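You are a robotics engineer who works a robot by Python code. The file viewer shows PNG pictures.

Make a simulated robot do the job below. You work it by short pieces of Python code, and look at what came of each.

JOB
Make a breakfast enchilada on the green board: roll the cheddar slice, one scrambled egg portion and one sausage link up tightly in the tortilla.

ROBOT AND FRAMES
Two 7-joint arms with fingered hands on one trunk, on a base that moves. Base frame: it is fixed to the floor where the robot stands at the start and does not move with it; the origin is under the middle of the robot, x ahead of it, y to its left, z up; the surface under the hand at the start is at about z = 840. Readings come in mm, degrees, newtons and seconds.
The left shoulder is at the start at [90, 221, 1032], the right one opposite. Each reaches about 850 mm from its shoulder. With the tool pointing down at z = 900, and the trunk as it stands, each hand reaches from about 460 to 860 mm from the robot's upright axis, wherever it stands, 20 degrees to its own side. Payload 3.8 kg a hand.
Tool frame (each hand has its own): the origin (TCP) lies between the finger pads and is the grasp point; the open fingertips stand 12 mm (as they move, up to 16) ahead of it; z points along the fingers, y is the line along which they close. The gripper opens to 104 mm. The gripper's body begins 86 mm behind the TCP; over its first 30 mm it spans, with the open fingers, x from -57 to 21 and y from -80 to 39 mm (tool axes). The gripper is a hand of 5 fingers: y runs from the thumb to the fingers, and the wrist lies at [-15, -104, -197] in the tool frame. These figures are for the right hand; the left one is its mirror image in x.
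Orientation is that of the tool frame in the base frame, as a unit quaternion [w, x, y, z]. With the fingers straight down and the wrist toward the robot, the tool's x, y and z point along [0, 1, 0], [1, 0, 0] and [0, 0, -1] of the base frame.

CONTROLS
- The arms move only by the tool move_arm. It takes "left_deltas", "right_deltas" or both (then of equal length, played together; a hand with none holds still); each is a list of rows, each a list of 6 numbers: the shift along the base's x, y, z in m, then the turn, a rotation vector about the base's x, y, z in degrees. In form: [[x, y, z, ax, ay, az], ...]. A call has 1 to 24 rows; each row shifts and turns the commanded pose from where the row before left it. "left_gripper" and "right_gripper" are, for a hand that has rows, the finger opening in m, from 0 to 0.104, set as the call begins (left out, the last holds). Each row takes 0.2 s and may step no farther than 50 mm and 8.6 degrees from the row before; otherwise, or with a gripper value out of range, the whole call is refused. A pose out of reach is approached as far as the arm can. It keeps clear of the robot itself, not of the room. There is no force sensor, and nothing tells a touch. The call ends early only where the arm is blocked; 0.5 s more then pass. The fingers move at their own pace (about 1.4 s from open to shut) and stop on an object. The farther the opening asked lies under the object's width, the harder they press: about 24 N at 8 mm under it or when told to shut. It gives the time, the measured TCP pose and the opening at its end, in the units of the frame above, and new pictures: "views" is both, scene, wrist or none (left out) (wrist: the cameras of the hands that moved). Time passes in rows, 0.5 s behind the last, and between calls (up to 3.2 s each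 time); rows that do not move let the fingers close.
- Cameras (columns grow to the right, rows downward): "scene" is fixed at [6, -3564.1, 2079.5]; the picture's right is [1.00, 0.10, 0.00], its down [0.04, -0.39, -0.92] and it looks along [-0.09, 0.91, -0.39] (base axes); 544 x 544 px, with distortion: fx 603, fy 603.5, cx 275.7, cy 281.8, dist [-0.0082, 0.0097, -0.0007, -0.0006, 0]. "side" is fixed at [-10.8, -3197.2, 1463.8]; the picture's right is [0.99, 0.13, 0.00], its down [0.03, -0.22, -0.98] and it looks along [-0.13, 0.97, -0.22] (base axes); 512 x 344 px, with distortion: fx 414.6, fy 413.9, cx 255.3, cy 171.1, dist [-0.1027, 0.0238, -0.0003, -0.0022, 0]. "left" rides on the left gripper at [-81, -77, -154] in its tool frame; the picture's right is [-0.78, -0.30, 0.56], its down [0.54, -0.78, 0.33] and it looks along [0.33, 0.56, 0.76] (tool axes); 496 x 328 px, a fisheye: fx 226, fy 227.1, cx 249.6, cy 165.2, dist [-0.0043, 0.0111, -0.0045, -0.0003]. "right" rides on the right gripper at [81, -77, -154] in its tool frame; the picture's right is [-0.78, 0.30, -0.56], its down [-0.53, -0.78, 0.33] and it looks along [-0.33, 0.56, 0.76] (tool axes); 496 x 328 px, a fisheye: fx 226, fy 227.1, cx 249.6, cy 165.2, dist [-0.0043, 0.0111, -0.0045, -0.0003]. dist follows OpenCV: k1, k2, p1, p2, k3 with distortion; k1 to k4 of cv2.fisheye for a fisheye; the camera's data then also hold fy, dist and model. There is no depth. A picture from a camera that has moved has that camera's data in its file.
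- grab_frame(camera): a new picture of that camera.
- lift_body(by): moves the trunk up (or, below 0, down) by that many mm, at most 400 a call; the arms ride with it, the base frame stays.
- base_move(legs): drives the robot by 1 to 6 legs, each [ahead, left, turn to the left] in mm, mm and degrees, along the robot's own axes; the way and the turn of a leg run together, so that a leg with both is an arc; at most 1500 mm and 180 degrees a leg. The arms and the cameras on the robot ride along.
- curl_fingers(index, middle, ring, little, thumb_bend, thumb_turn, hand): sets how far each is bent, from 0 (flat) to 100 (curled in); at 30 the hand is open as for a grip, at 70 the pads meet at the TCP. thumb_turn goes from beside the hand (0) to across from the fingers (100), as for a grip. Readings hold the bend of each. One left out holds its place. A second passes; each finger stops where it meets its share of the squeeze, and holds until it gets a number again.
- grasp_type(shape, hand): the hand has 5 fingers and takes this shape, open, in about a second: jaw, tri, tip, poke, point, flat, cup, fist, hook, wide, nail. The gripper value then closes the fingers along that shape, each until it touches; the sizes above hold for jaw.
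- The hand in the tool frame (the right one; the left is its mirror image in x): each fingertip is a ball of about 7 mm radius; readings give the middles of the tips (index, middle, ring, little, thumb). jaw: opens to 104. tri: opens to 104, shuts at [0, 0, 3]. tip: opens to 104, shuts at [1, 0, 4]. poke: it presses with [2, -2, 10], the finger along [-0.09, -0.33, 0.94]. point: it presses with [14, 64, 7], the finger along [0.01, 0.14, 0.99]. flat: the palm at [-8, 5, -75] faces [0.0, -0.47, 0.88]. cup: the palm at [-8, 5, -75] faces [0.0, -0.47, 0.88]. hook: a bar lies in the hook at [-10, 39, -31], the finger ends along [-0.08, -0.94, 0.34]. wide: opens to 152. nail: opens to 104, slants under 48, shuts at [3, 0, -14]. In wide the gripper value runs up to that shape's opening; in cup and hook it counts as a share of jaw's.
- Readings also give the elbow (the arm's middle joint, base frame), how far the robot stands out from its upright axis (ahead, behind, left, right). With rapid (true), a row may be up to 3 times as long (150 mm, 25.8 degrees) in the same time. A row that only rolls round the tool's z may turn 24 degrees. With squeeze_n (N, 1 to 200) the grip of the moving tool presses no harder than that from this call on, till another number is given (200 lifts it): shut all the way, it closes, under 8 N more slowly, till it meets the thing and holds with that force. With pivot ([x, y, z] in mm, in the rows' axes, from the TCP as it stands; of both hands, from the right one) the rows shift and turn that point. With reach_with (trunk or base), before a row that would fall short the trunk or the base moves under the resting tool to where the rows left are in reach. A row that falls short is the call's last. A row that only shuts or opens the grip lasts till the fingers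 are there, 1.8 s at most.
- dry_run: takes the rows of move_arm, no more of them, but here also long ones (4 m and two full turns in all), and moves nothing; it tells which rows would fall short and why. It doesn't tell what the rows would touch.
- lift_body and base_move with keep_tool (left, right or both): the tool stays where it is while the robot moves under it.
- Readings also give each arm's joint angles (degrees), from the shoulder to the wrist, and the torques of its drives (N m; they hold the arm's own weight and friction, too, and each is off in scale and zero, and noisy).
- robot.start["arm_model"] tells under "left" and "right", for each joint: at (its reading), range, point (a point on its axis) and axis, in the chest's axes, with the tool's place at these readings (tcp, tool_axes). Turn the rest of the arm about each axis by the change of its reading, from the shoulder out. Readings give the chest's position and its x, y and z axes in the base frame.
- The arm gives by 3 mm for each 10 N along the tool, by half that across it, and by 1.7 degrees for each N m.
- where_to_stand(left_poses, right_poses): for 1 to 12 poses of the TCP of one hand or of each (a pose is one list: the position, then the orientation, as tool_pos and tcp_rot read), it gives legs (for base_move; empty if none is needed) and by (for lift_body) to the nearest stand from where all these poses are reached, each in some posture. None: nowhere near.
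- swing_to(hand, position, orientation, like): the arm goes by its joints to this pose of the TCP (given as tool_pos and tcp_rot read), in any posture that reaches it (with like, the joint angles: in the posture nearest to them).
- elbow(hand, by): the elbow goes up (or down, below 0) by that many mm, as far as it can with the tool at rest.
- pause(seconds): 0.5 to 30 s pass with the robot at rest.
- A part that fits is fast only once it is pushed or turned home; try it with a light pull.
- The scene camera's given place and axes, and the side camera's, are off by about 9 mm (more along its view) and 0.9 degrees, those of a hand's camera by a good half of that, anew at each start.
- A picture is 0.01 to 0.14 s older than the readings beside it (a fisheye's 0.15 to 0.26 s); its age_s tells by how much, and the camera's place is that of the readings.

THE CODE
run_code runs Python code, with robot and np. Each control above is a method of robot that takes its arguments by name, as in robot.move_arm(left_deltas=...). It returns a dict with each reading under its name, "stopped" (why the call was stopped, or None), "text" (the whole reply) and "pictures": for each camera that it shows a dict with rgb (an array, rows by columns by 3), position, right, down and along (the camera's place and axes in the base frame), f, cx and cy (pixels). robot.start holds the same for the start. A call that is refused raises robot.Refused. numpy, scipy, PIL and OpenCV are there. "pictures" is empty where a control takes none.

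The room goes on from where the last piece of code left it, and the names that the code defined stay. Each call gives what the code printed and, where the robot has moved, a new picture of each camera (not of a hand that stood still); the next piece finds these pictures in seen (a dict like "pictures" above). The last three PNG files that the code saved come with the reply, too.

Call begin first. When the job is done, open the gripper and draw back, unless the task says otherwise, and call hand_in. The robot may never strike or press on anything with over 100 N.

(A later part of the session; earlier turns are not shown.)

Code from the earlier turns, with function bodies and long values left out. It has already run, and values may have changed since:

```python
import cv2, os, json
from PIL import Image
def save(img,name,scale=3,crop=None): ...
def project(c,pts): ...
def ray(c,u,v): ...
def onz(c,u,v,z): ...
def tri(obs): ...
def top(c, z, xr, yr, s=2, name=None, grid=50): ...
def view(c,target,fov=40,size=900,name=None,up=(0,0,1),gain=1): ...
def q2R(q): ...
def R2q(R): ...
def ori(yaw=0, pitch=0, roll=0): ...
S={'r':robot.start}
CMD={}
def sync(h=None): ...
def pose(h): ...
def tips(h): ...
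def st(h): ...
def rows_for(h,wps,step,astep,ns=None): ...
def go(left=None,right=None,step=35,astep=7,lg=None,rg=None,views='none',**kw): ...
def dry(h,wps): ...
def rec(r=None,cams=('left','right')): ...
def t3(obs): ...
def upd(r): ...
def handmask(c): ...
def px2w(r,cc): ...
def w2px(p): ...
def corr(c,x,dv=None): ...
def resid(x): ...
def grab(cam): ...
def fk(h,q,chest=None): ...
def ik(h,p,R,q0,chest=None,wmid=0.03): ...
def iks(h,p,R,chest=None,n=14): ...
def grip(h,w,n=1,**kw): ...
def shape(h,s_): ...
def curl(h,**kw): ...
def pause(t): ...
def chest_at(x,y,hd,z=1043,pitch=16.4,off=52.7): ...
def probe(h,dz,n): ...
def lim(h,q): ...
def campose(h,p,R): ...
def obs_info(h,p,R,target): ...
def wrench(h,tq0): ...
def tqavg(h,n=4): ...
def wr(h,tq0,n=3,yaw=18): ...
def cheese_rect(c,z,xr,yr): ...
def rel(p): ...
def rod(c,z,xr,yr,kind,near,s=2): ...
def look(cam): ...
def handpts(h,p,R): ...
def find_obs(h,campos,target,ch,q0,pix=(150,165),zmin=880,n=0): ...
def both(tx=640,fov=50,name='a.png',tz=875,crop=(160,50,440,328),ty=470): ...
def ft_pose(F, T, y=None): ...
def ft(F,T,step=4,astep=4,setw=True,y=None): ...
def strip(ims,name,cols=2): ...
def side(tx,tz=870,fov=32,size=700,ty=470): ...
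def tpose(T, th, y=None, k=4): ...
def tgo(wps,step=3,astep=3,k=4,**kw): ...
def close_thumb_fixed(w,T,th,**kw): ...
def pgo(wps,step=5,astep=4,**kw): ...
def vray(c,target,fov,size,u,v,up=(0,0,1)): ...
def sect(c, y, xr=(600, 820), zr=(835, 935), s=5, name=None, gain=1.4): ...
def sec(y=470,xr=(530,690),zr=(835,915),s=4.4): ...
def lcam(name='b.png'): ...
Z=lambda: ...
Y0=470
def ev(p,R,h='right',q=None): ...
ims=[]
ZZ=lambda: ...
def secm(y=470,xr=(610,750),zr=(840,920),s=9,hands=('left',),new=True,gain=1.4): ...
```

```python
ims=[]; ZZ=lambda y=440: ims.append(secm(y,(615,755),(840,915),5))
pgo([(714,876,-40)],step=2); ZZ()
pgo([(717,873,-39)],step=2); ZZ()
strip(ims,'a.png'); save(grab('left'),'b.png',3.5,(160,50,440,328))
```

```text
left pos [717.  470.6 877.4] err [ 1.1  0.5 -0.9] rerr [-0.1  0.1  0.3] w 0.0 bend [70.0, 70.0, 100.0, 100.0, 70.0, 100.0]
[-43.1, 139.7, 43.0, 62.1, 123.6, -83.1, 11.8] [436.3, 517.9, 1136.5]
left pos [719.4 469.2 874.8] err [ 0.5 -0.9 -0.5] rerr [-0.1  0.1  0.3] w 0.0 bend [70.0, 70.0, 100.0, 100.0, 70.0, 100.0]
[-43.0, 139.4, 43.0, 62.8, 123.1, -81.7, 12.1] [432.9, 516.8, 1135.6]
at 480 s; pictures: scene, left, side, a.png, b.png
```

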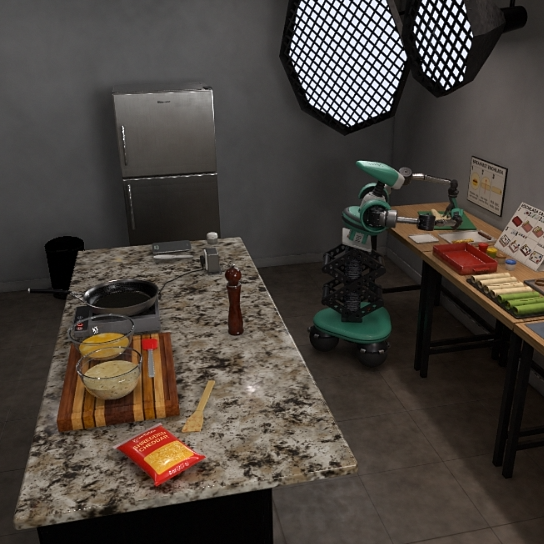

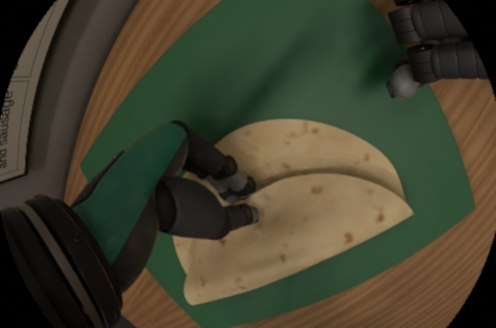

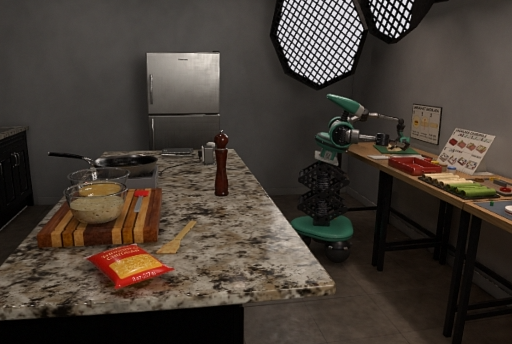

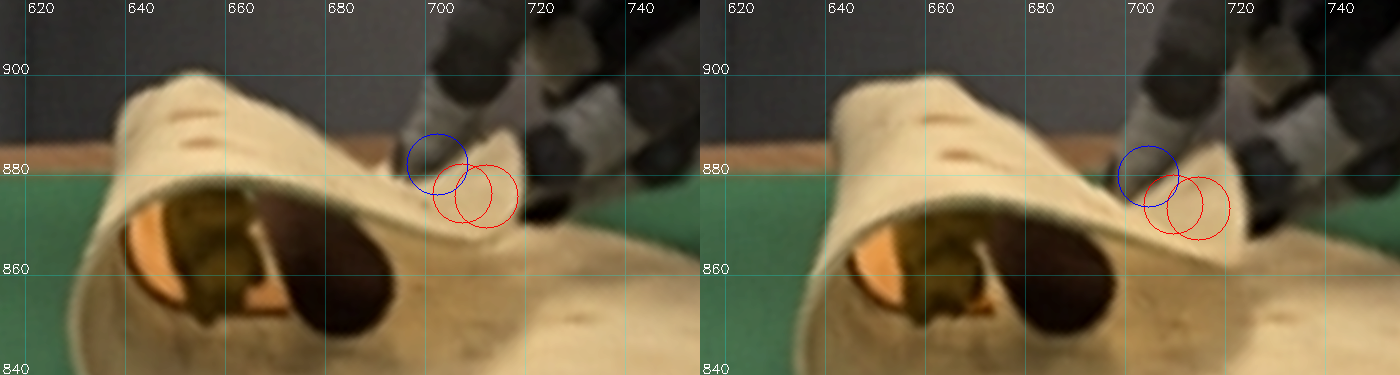

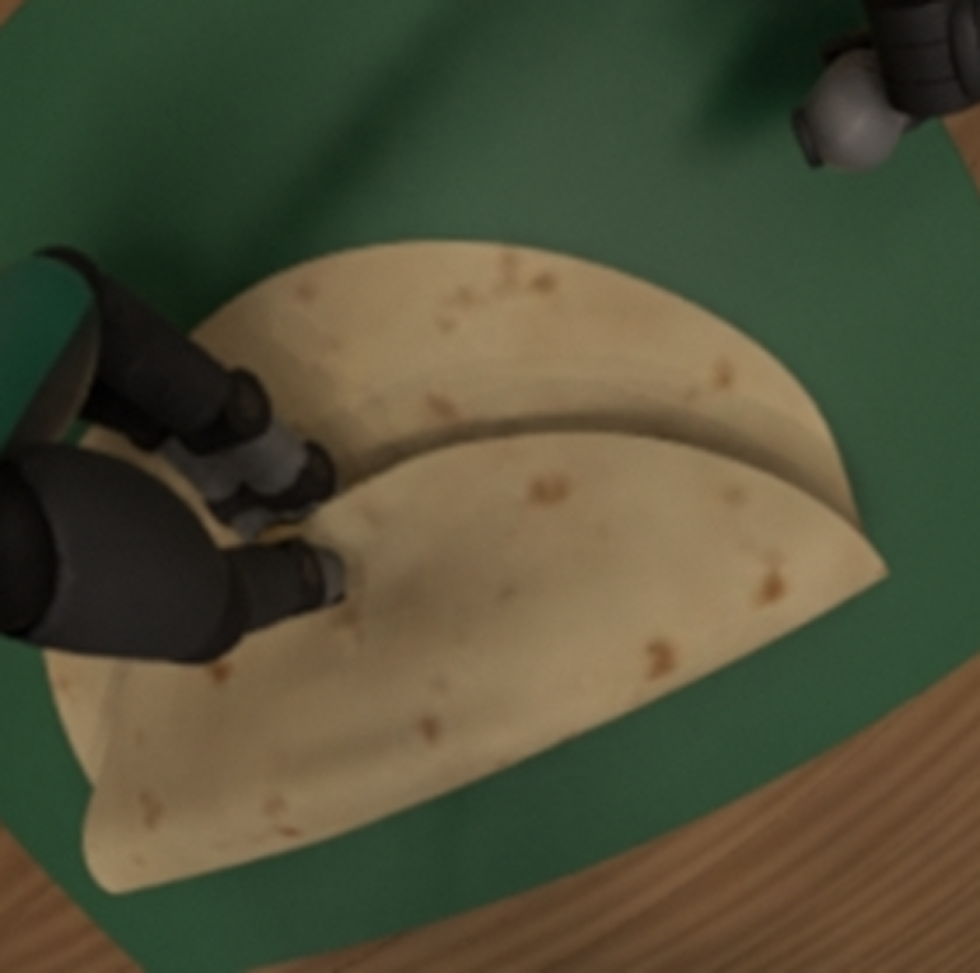

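```python
cl=look('left'); top(cl,880,(600,800),(330,620),3.5,'b.png',grid=20)
go(right=(np.array([760,325,925.]),ori(82,50,-10)),step=12,astep=4)
shape('right','poke'); print(S['r']['right_fingertips'])
RP=ori(96,46,-8)
def rpin(P,R=None,step=8,astep=4):
    R=RP if R is None else R
    f=np.array(S['r']['right_fingertips'][0]); go(right=(np.array(P,float)-R.apply(f),R),step=step,astep=astep)
    print('Rtip',tips('right')[0],'err',np.round(pose('right')[0]-CMD['right'][0],1),'tq',S['r']['right_joint torques'],'elb',S['r']['right_elbow'])
rpin([690,370,925],step=14); rpin([665,420,918],step=10); print(S['r']['right_joint angles'])
Image.fromarray(secm(425,(590,760),(840,940),7,hands=('left','right'))).save('a.png')
cl=look('left'); top(cl,890,(600,800),(330,620),3.5,'c.png',grid=20)
```

```text
[[2.4, 6.3, 4.2], [-10.9, -2.9, -43.7], [-25.3, -8.4, -49.8], [-39.5, -8.0, -57.5], [9.4, -0.9, -37.8]]
Rtip [692.1 362.3 919.8] err [ 2.3 -2.4 -2. ] tq [18.05, -0.46, 6.19, -2.18, 0.74, 0.31, -0.08] elb [510.7, -87.6, 1068.5]
Rtip [666.9 417.7 913.4] err [ 1.9 -2.3 -4.6] tq [17.42, 0.34, 6.82, -0.68, 0.81, 0.15, -0.07] elb [509.9, -54.0, 1057.0]
[112.1, -3.3, -110.5, 59.4, 23.9, 35.8, 67.2]
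at 488 s; pictures: scene, right, side, b.png, a.png, c.png
```

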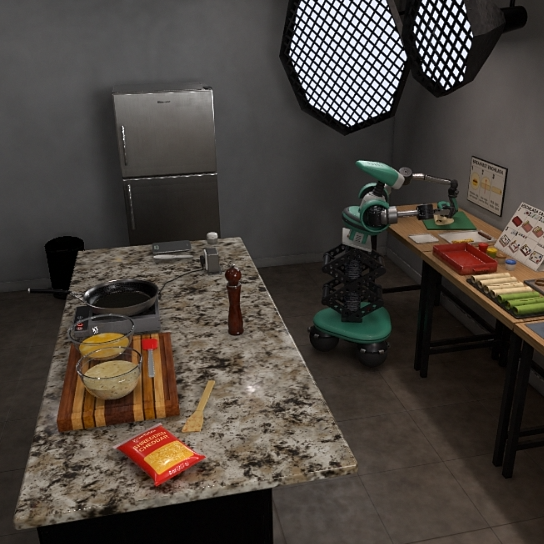

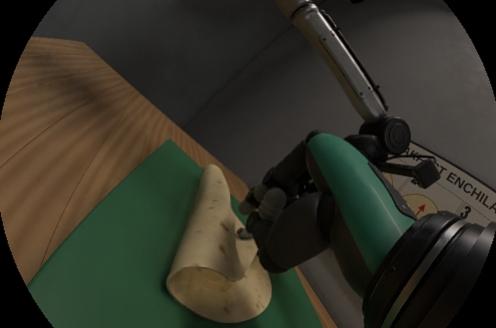

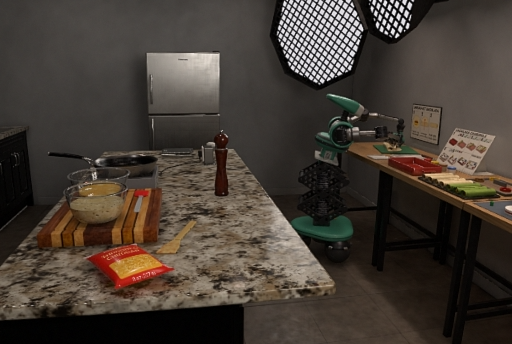

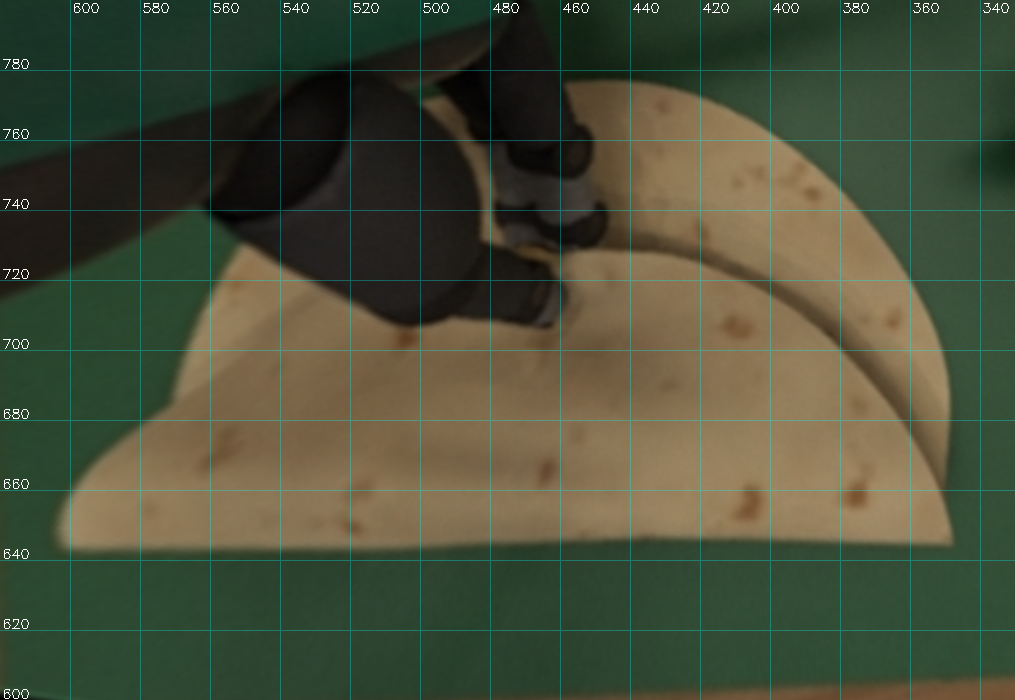

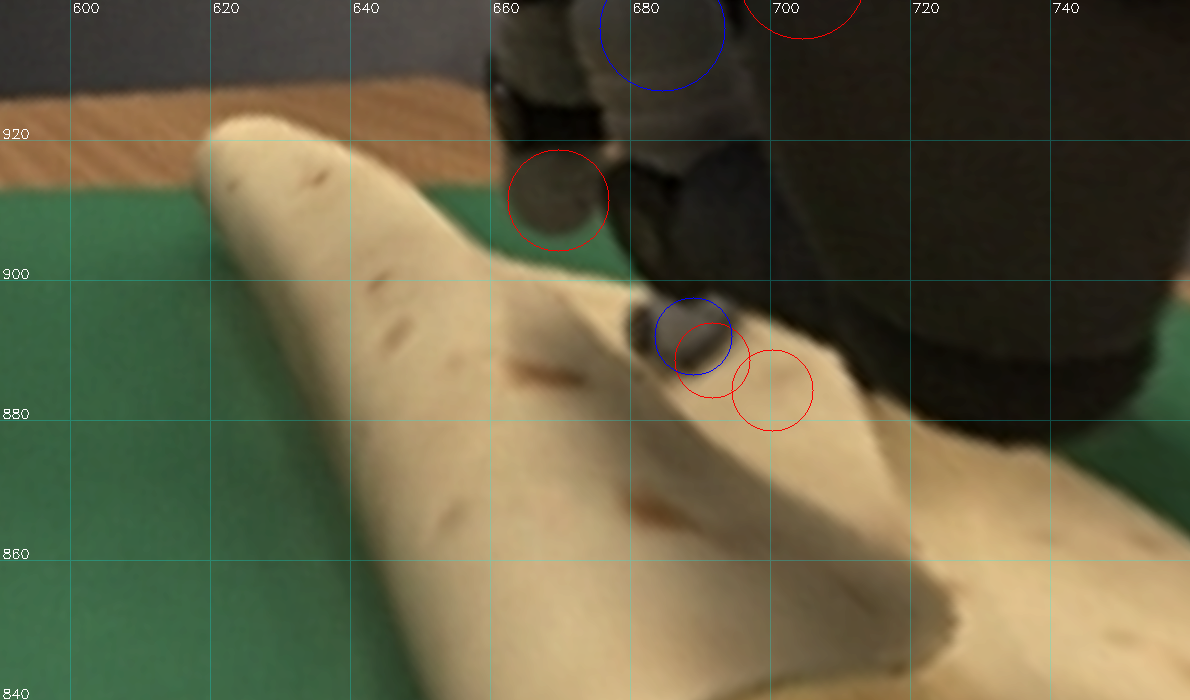

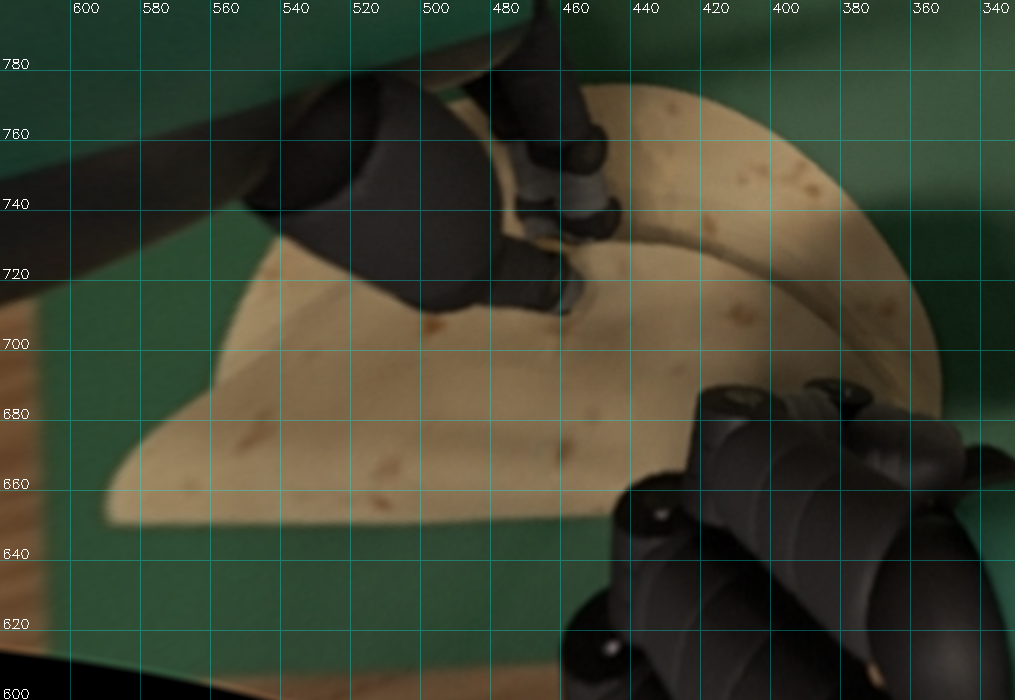

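```python
ims=[]; ZZ=lambda: ims.append(secm(426,(625,725),(860,920),6,hands=('right',)))
for z in (908,904,901,898):
    rpin([664.5,428,z],step=3); ZZ()
strip(ims,'a.png')
```

```text
Rtip [665.1 425.8 905. ] err [ 0.6 -2.2 -3. ] tq [17.43, -0.17, 6.43, -0.24, 0.71, 0.08, -0.1] elb [508.4, -53.8, 1032.2]
Rtip [665.5 425.8 899.6] err [ 1.  -2.2 -4.4] tq [17.29, -1.68, 6.38, -0.09, 0.72, 0.06, -0.05] elb [510.5, -52.4, 1027.9]
Rtip [668.1 426.7 898.2] err [ 2.2 -2.9 -3. ] tq [16.61, -1.86, 6.09, 0.06, 0.53, 0.08, -0.14] elb [508.1, -54.2, 1020.0]
Rtip [665.9 425.1 897. ] err [ 1.3 -2.9 -1. ] tq [15.36, -0.94, 4.44, 0.76, 0.12, 0.01, 0.01] elb [511.3, -55.0, 1012.9]
at 496 s; pictures: scene, right, side, a.png
```

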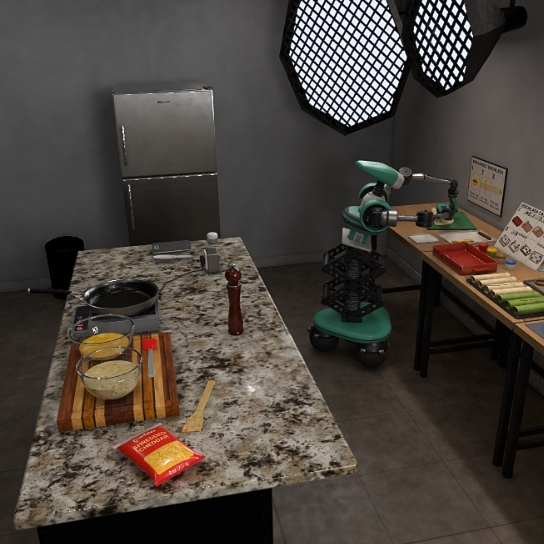

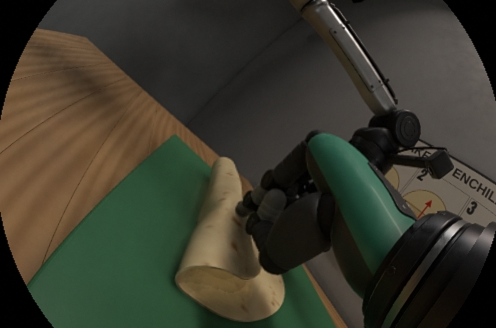

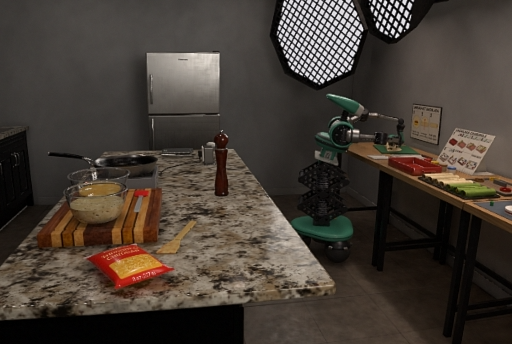

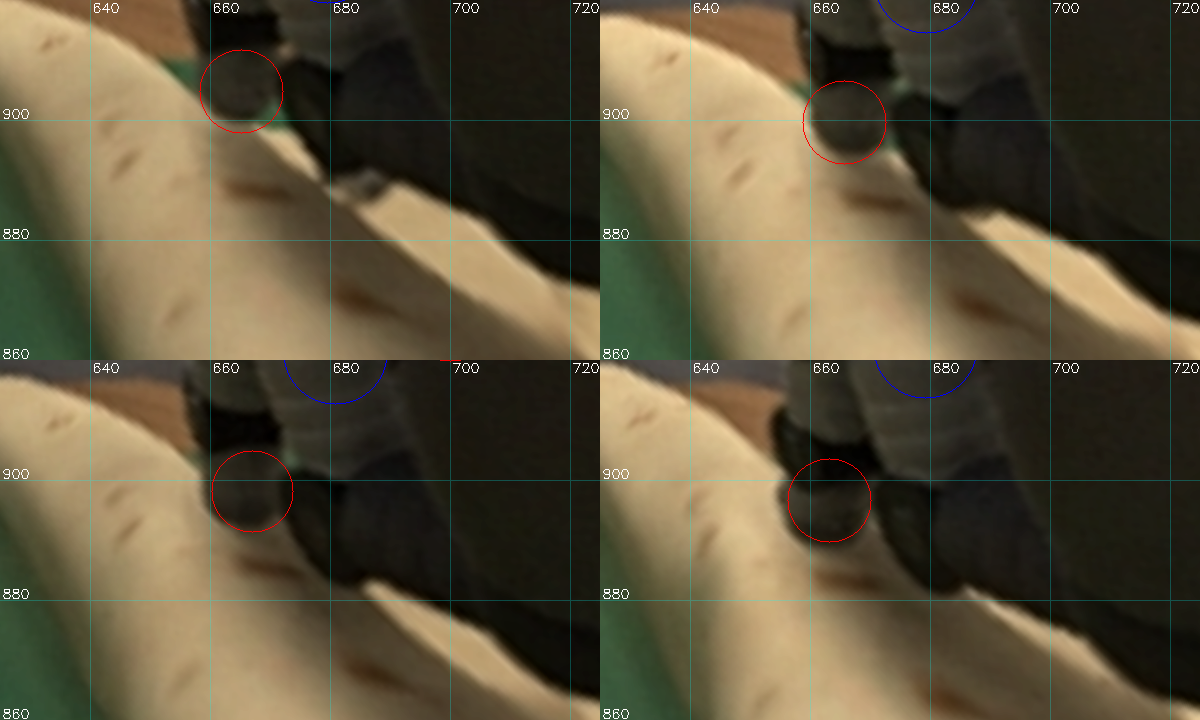

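```python
YAW=1
R=ori(YAW,-39); F=np.array([719,Y0,870.5]); 
w=18; go(left=(F-R.apply([0,w/2+7.3,4]),R),lg=w,step=3); pause(0.5); print(tips('left')[[0,1,4]])
tgo([(735,871,-36),(750,880,-30)],k=0,step=4)
cl=look('left'); top(cl,870,(600,800),(330,620),3.5,'b.png',grid=20)
Image.fromarray(secm(470,(620,780),(835,925),7,hands=('left',))).save('a.png')
```

```text
[[721.  460.4 870.1]
 [720.8 477.6 870.2]
 [696.1 469.  891.3]]
w 17.4 I [750.9 879.5] M [750.7 879.6] T [723.  896.6] err [ 0.8 -0.6 -0.4] tq [-0.14, 0.24, -0.09] elb [424.7, 527.3, 1150.4]
at 503 s; pictures: scene, left, side, b.png, a.png
```

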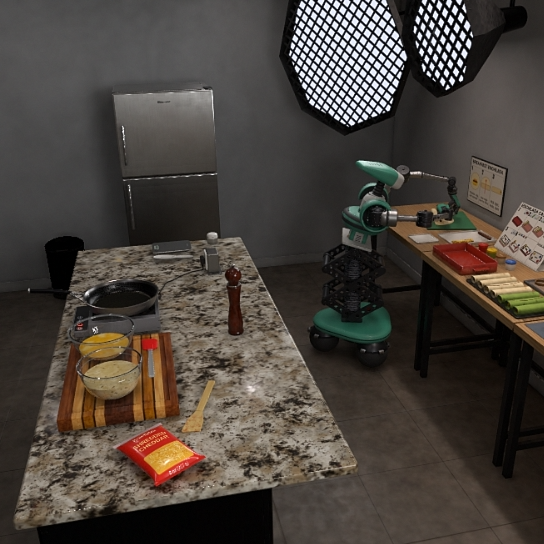

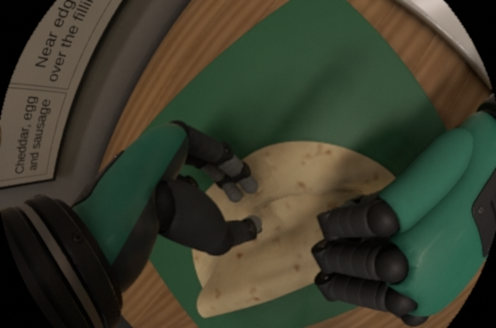

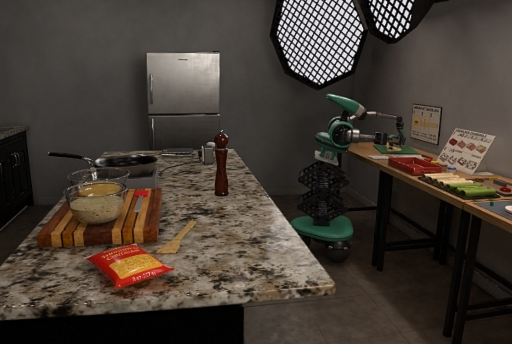

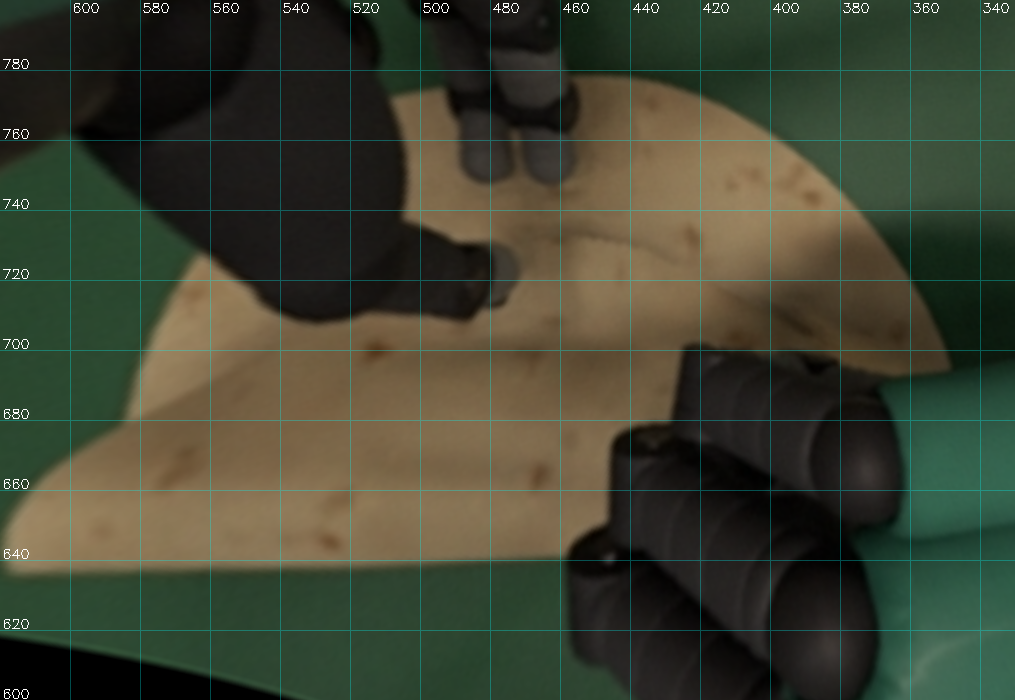

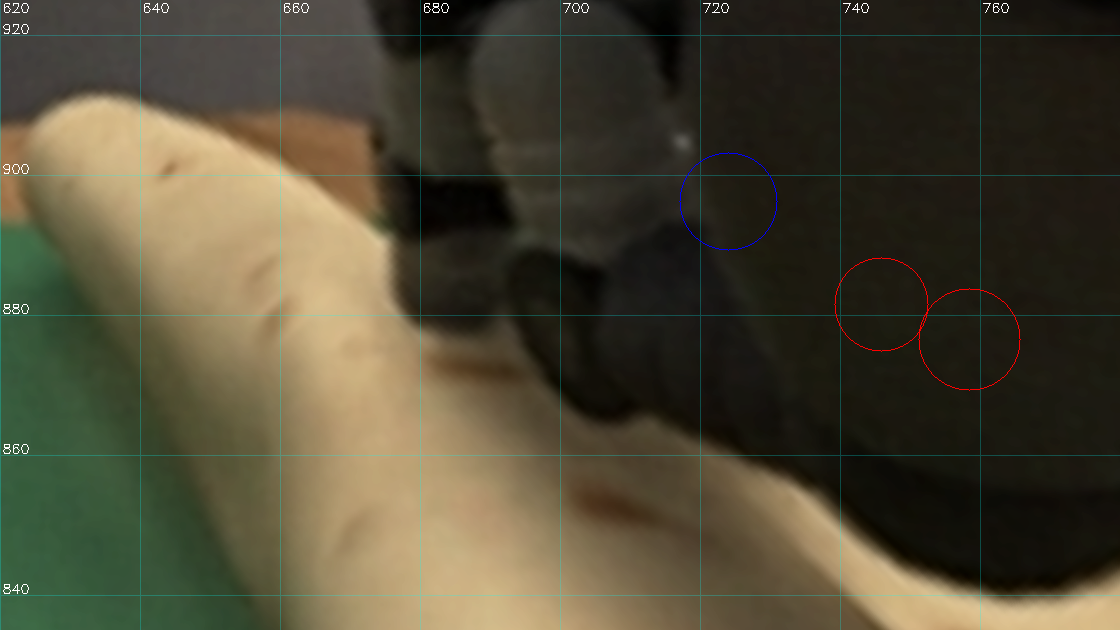

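```python
Y0=471
tgo([(745,915,-22)],k=0,step=8)
ft((720,925),(636,918),step=10)
cl=look('left'); save(cl,'b.png',2.5); print(S['r']['left_joint angles'],S['r']['left_elbow']); print(tips('right')[0], S['r']['right_joint torques'])
Image.fromarray(secm(470,(600,780),(835,945),6,hands=('left',))).save('a.png')
```

```text
w 17.4 I [746.8 914.3] M [746.5 914.4] T [716.7 927.3] err [ 1.6  0.7 -0.7] tq [-0.33, 0.51, -0.08] elb [387.1, 555.8, 1161.8]
th 5.8 w 69.7/71.0 I [722.5 922.6] M [721.4 923.6] T [639.7 915.7] dz -1.9 tq [-0.53, 0.62, -0.13]
[-5.2, 95.7, 31.5, 119.0, 74.3, -60.8, 39.2] [264.0, 634.9, 1066.8]
[665.5 424.4 897.2] [15.95, -0.97, 4.33, 0.99, 0.13, -0.18, -0.11]
at 509 s; pictures: scene, left, side, b.png, a.png
```

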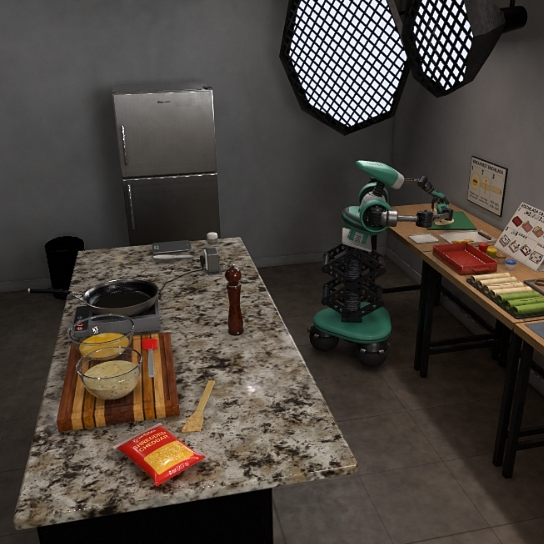

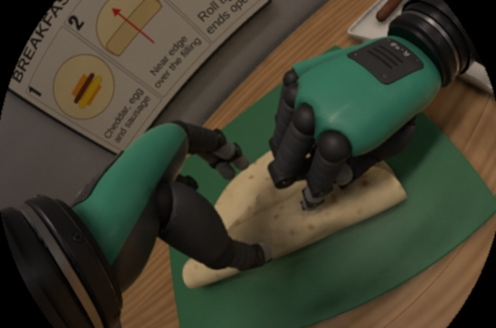

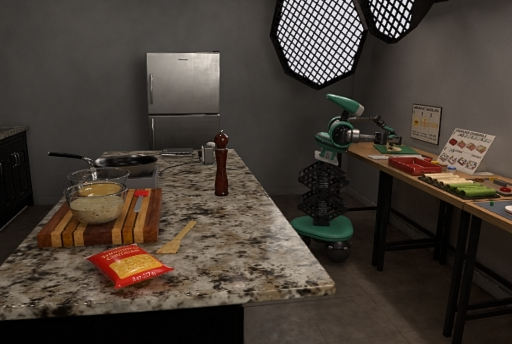

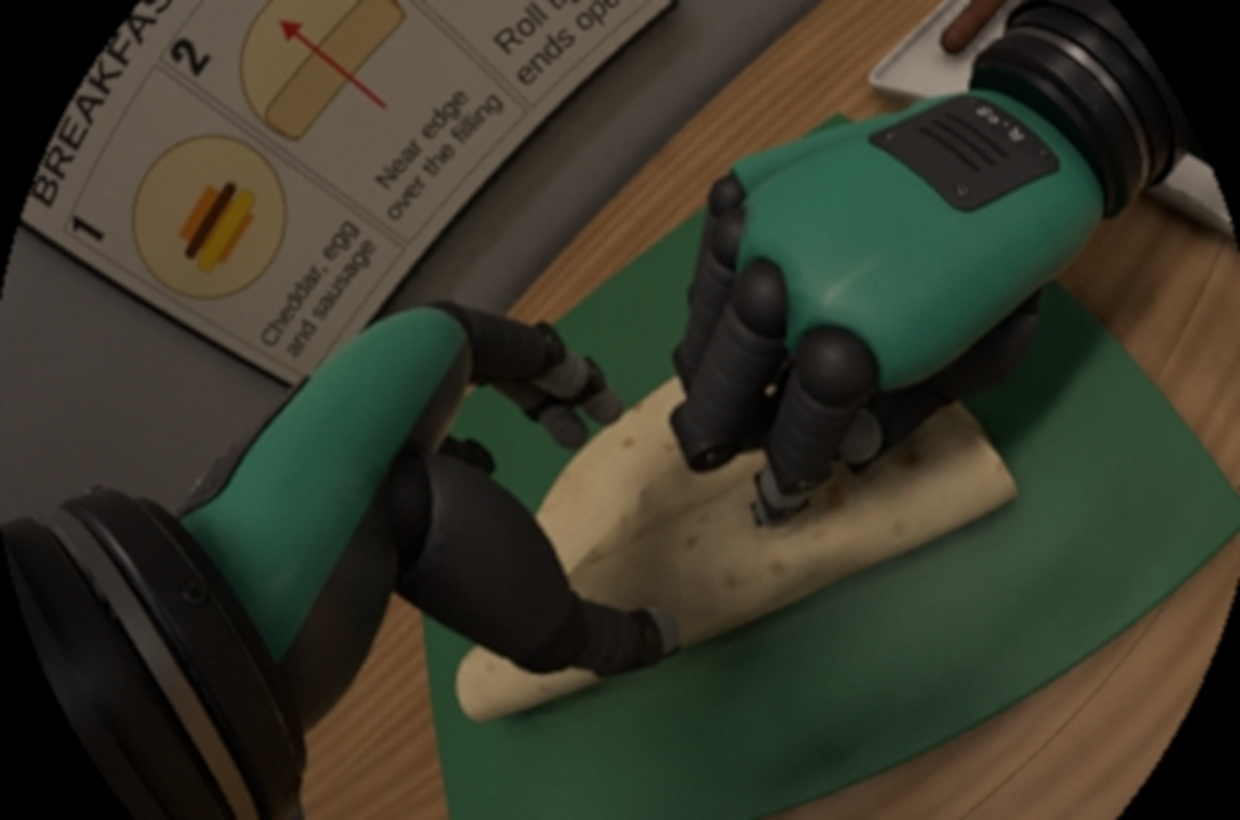

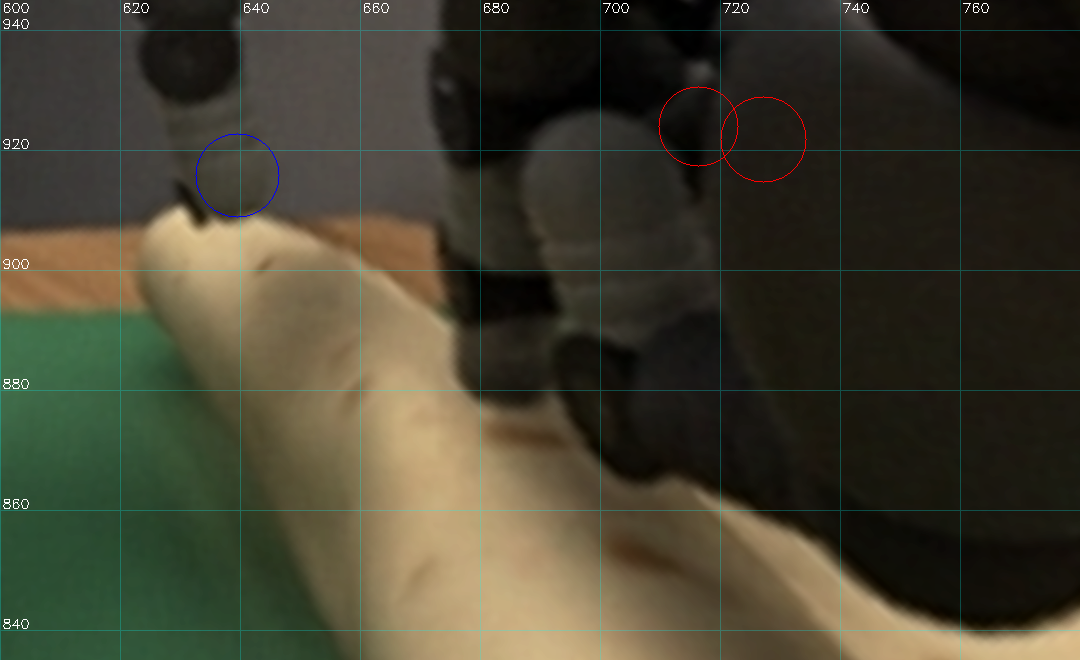

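```python
ims=[]; 
def ZZ():
    a=secm(470,(610,730),(835,915),5.5,hands=('left',)); b=cv2.resize(np.clip(grab('left')['rgb'][110:290,130:400]*1.4,0,255).astype(np.uint8),(a.shape[1],a.shape[0]),interpolation=cv2.INTER_CUBIC); ims.extend([a,b])
ft((713,893),(629,886),step=6,setw=False); 
ft((711,880),(627,873),step=3,setw=False); ZZ()
ft((707,872),(630,865),step=3); ZZ()
strip(ims,'a.png'); print(tips('right')[0], S['r']['right_joint torques'])
```

```text
th 5.8 w 69.7/71.0 I [713.5 891.1] M [712.4 892. ] T [630.7 884.4] dz -1.3 tq [-0.51, 0.76, -0.09]
th 5.8 w 69.7/71.0 I [712.1 878.1] M [711. 879.] T [629.3 871.6] dz -1.2 tq [-0.66, 0.68, -0.11]
th 6.3 w 62.7/64.0 I [707.3 870.9] M [706.2 872.1] T [630.5 863.3] dz -0.6 tq [-0.59, 0.59, -0.1]
[665.5 424.3 896.7] [15.3, -1.5, 4.87, 0.73, 0.17, -0.11, -0.03]
at 515 s; pictures: scene, left, side, a.png
```

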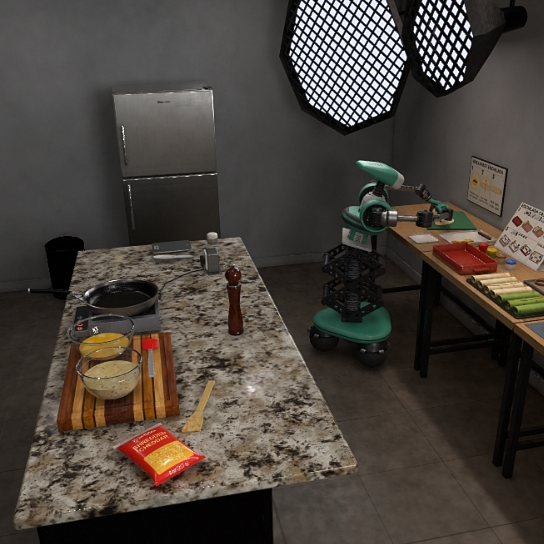

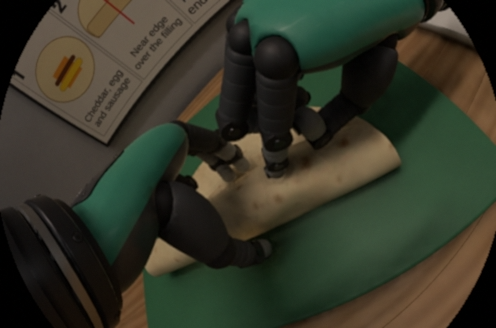

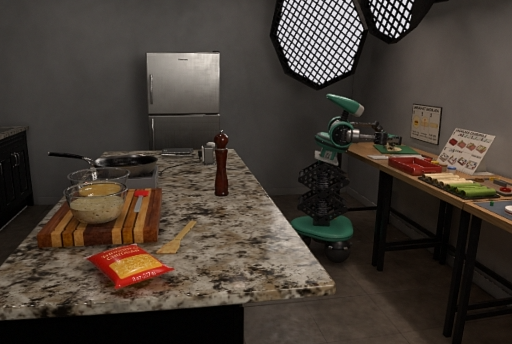

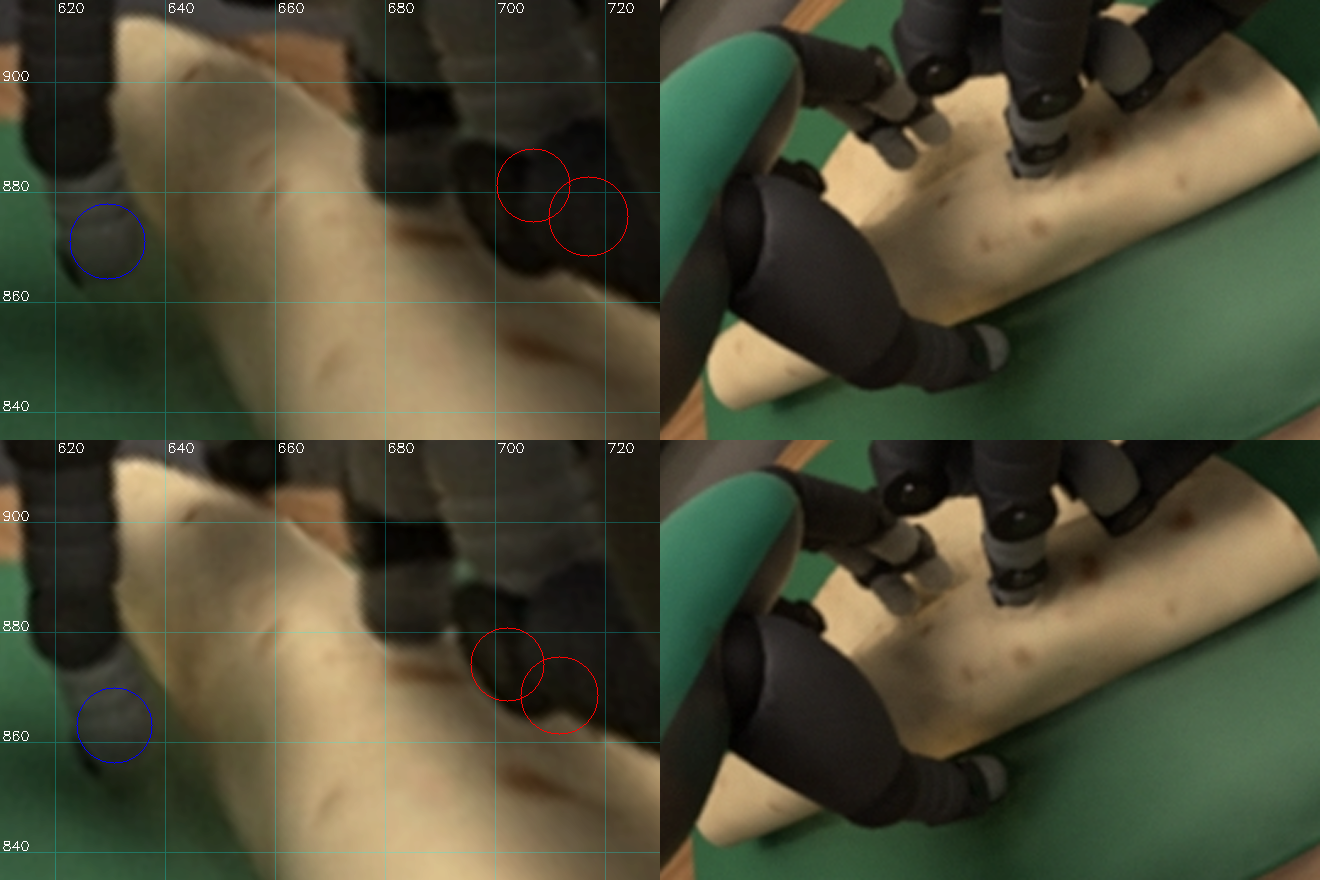

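```python
ims=[]
ft((703,869),(635,865),step=2); print(S['r']['left_bend']); ZZ()
grip('left',36,squeeze_n=3); pause(1); st('left'); print(tips('left')[[0,1,4]], S['r']['left_joint torques']); ZZ()
strip(ims,'a.png'); print(tips('right')[0], S['r']['right_joint torques'])
```

```text
th 4.6 w 53.5/57.4 I [705.8 869.3] M [701.7 869.4] T [633.6 864.5] dz 0.7 tq [-0.49, 0.61, -0.15]
[47.0, 49.0, 95.0, 96.0, 48.0, 100.0]
left pos [670.8 470.6 871.1] err [2.1 0.2 0.9] rerr [-0.4 -0.1  0.2] w 44.7 bend [52.0, 52.0, 98.0, 99.0, 53.0, 100.0]
[[701.6 463.3 869.9]
 [701.2 480.2 868.9]
 [641.4 468.9 865.7]] [5.54, 13.5, 12.6, 0.5, -0.23, 0.48, -0.05]
[665.1 423.5 896.7] [15.42, -1.21, 4.43, 0.35, 0.06, -0.32, -0.09]
at 519 s; pictures: scene, left, side, a.png
```

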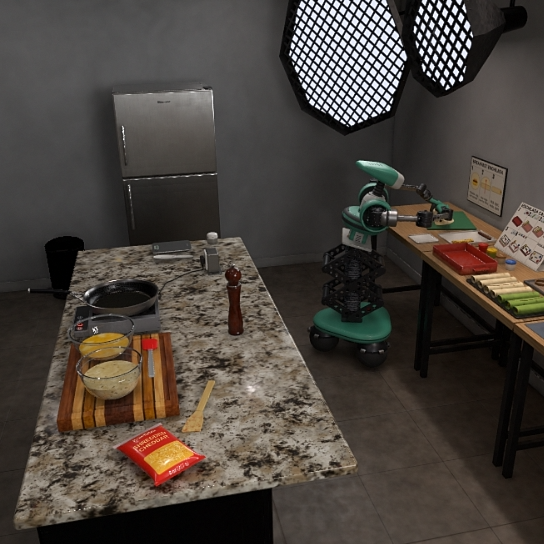

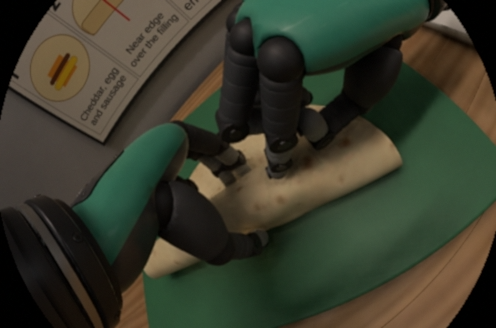

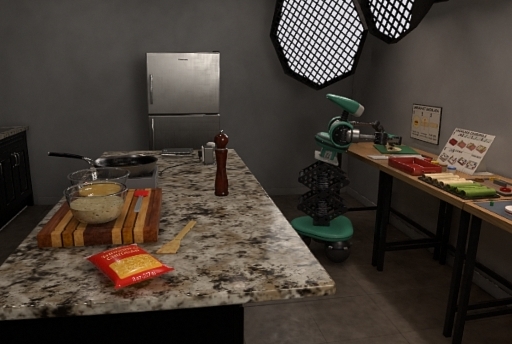

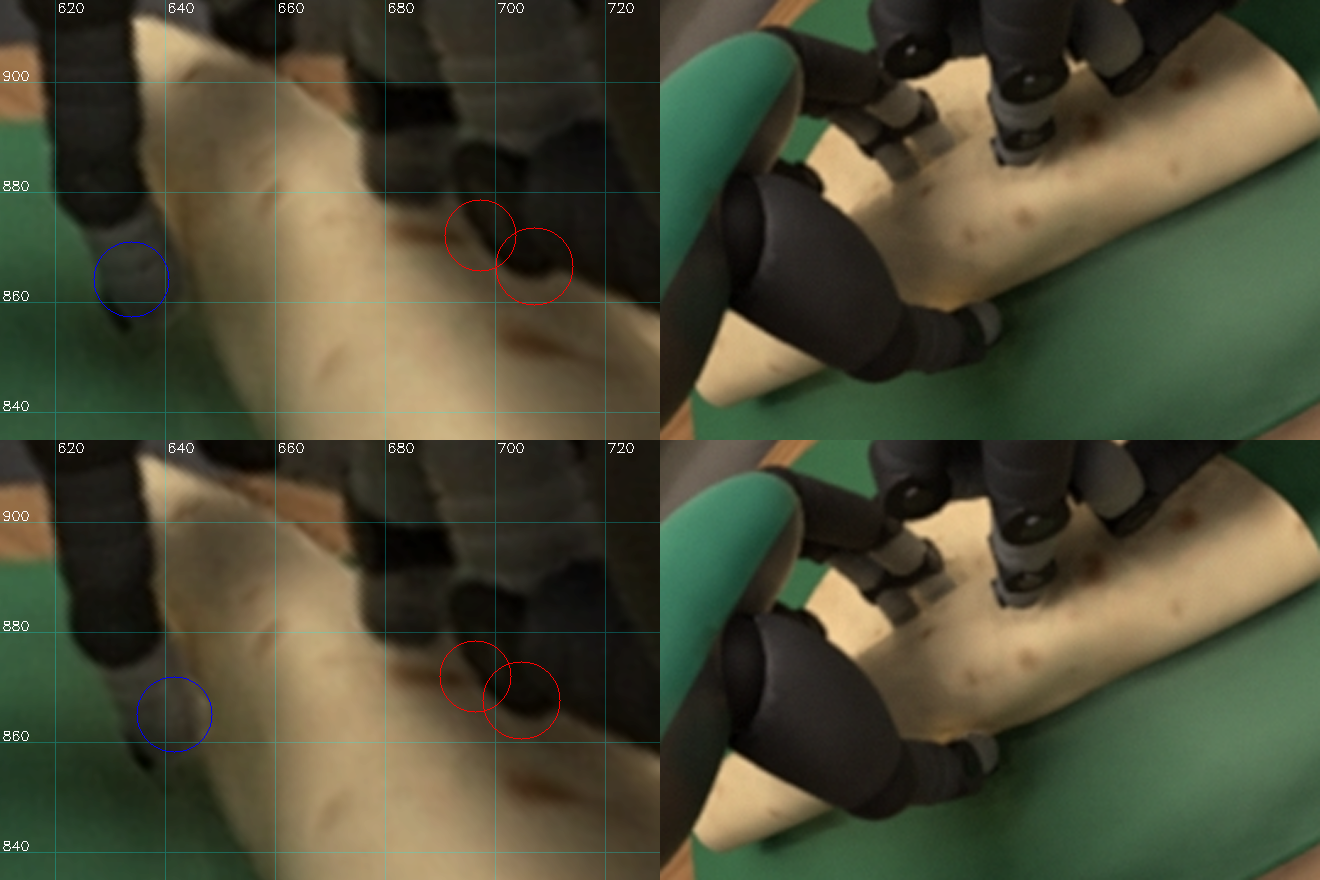

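```python
rpin([665,426,915],step=4); rpin([690,370,925],step=14)
shape('right','fist')
OBS=(np.array([785,335,906.]),ori(78,55,-15))
go(right=[(np.array([765,330,922.]),ori(82,50,-12)),OBS],step=14,astep=4); st('right'); print(S['r']['right_joint angles'],S['r']['right_elbow'])
st('left'); print(tips('left')[[0,1,4]])
Image.fromarray(secm(440,(615,755),(835,920),9)).save('a.png'); save(grab('left'),'b.png',3.5,(130,50,440,328))
```

```text
Rtip [666.7 422.4 911.3] err [ 2.3 -1.6 -2.8] tq [17.29, -0.58, 6.65, 0.71, 0.7, -0.12, -0.05] elb [507.8, -58.0, 1019.0]
Rtip [693.  367.8 922.9] err [ 3.  -2.2 -2.1] tq [17.82, -1.42, 6.84, 0.84, 0.75, 0.03, -0.02] elb [512.9, -94.9, 1023.6]
right pos [785.9 332.4 903.7] err [ 0.9 -2.6 -2.3] rerr [-0.5  0.3 -0.1] w 0.0 bend [100.0, 100.0, 100.0, 100.0, 85.0, 85.0]
[92.9, 6.9, -85.6, 54.6, -1.3, 31.9, 63.0] [505.8, -104.8, 973.7]
left pos [671.  470.6 870.7] err [2.3 0.2 0.5] rerr [-0.4 -0.1  0.2] w 44.6 bend [53.0, 53.0, 98.0, 99.0, 53.0, 100.0]
[[701.  461.5 868.9]
 [701.  478.9 870.1]
 [639.9 469.7 865.9]]
at 526 s; pictures: scene, right, side, a.png, b.png
```

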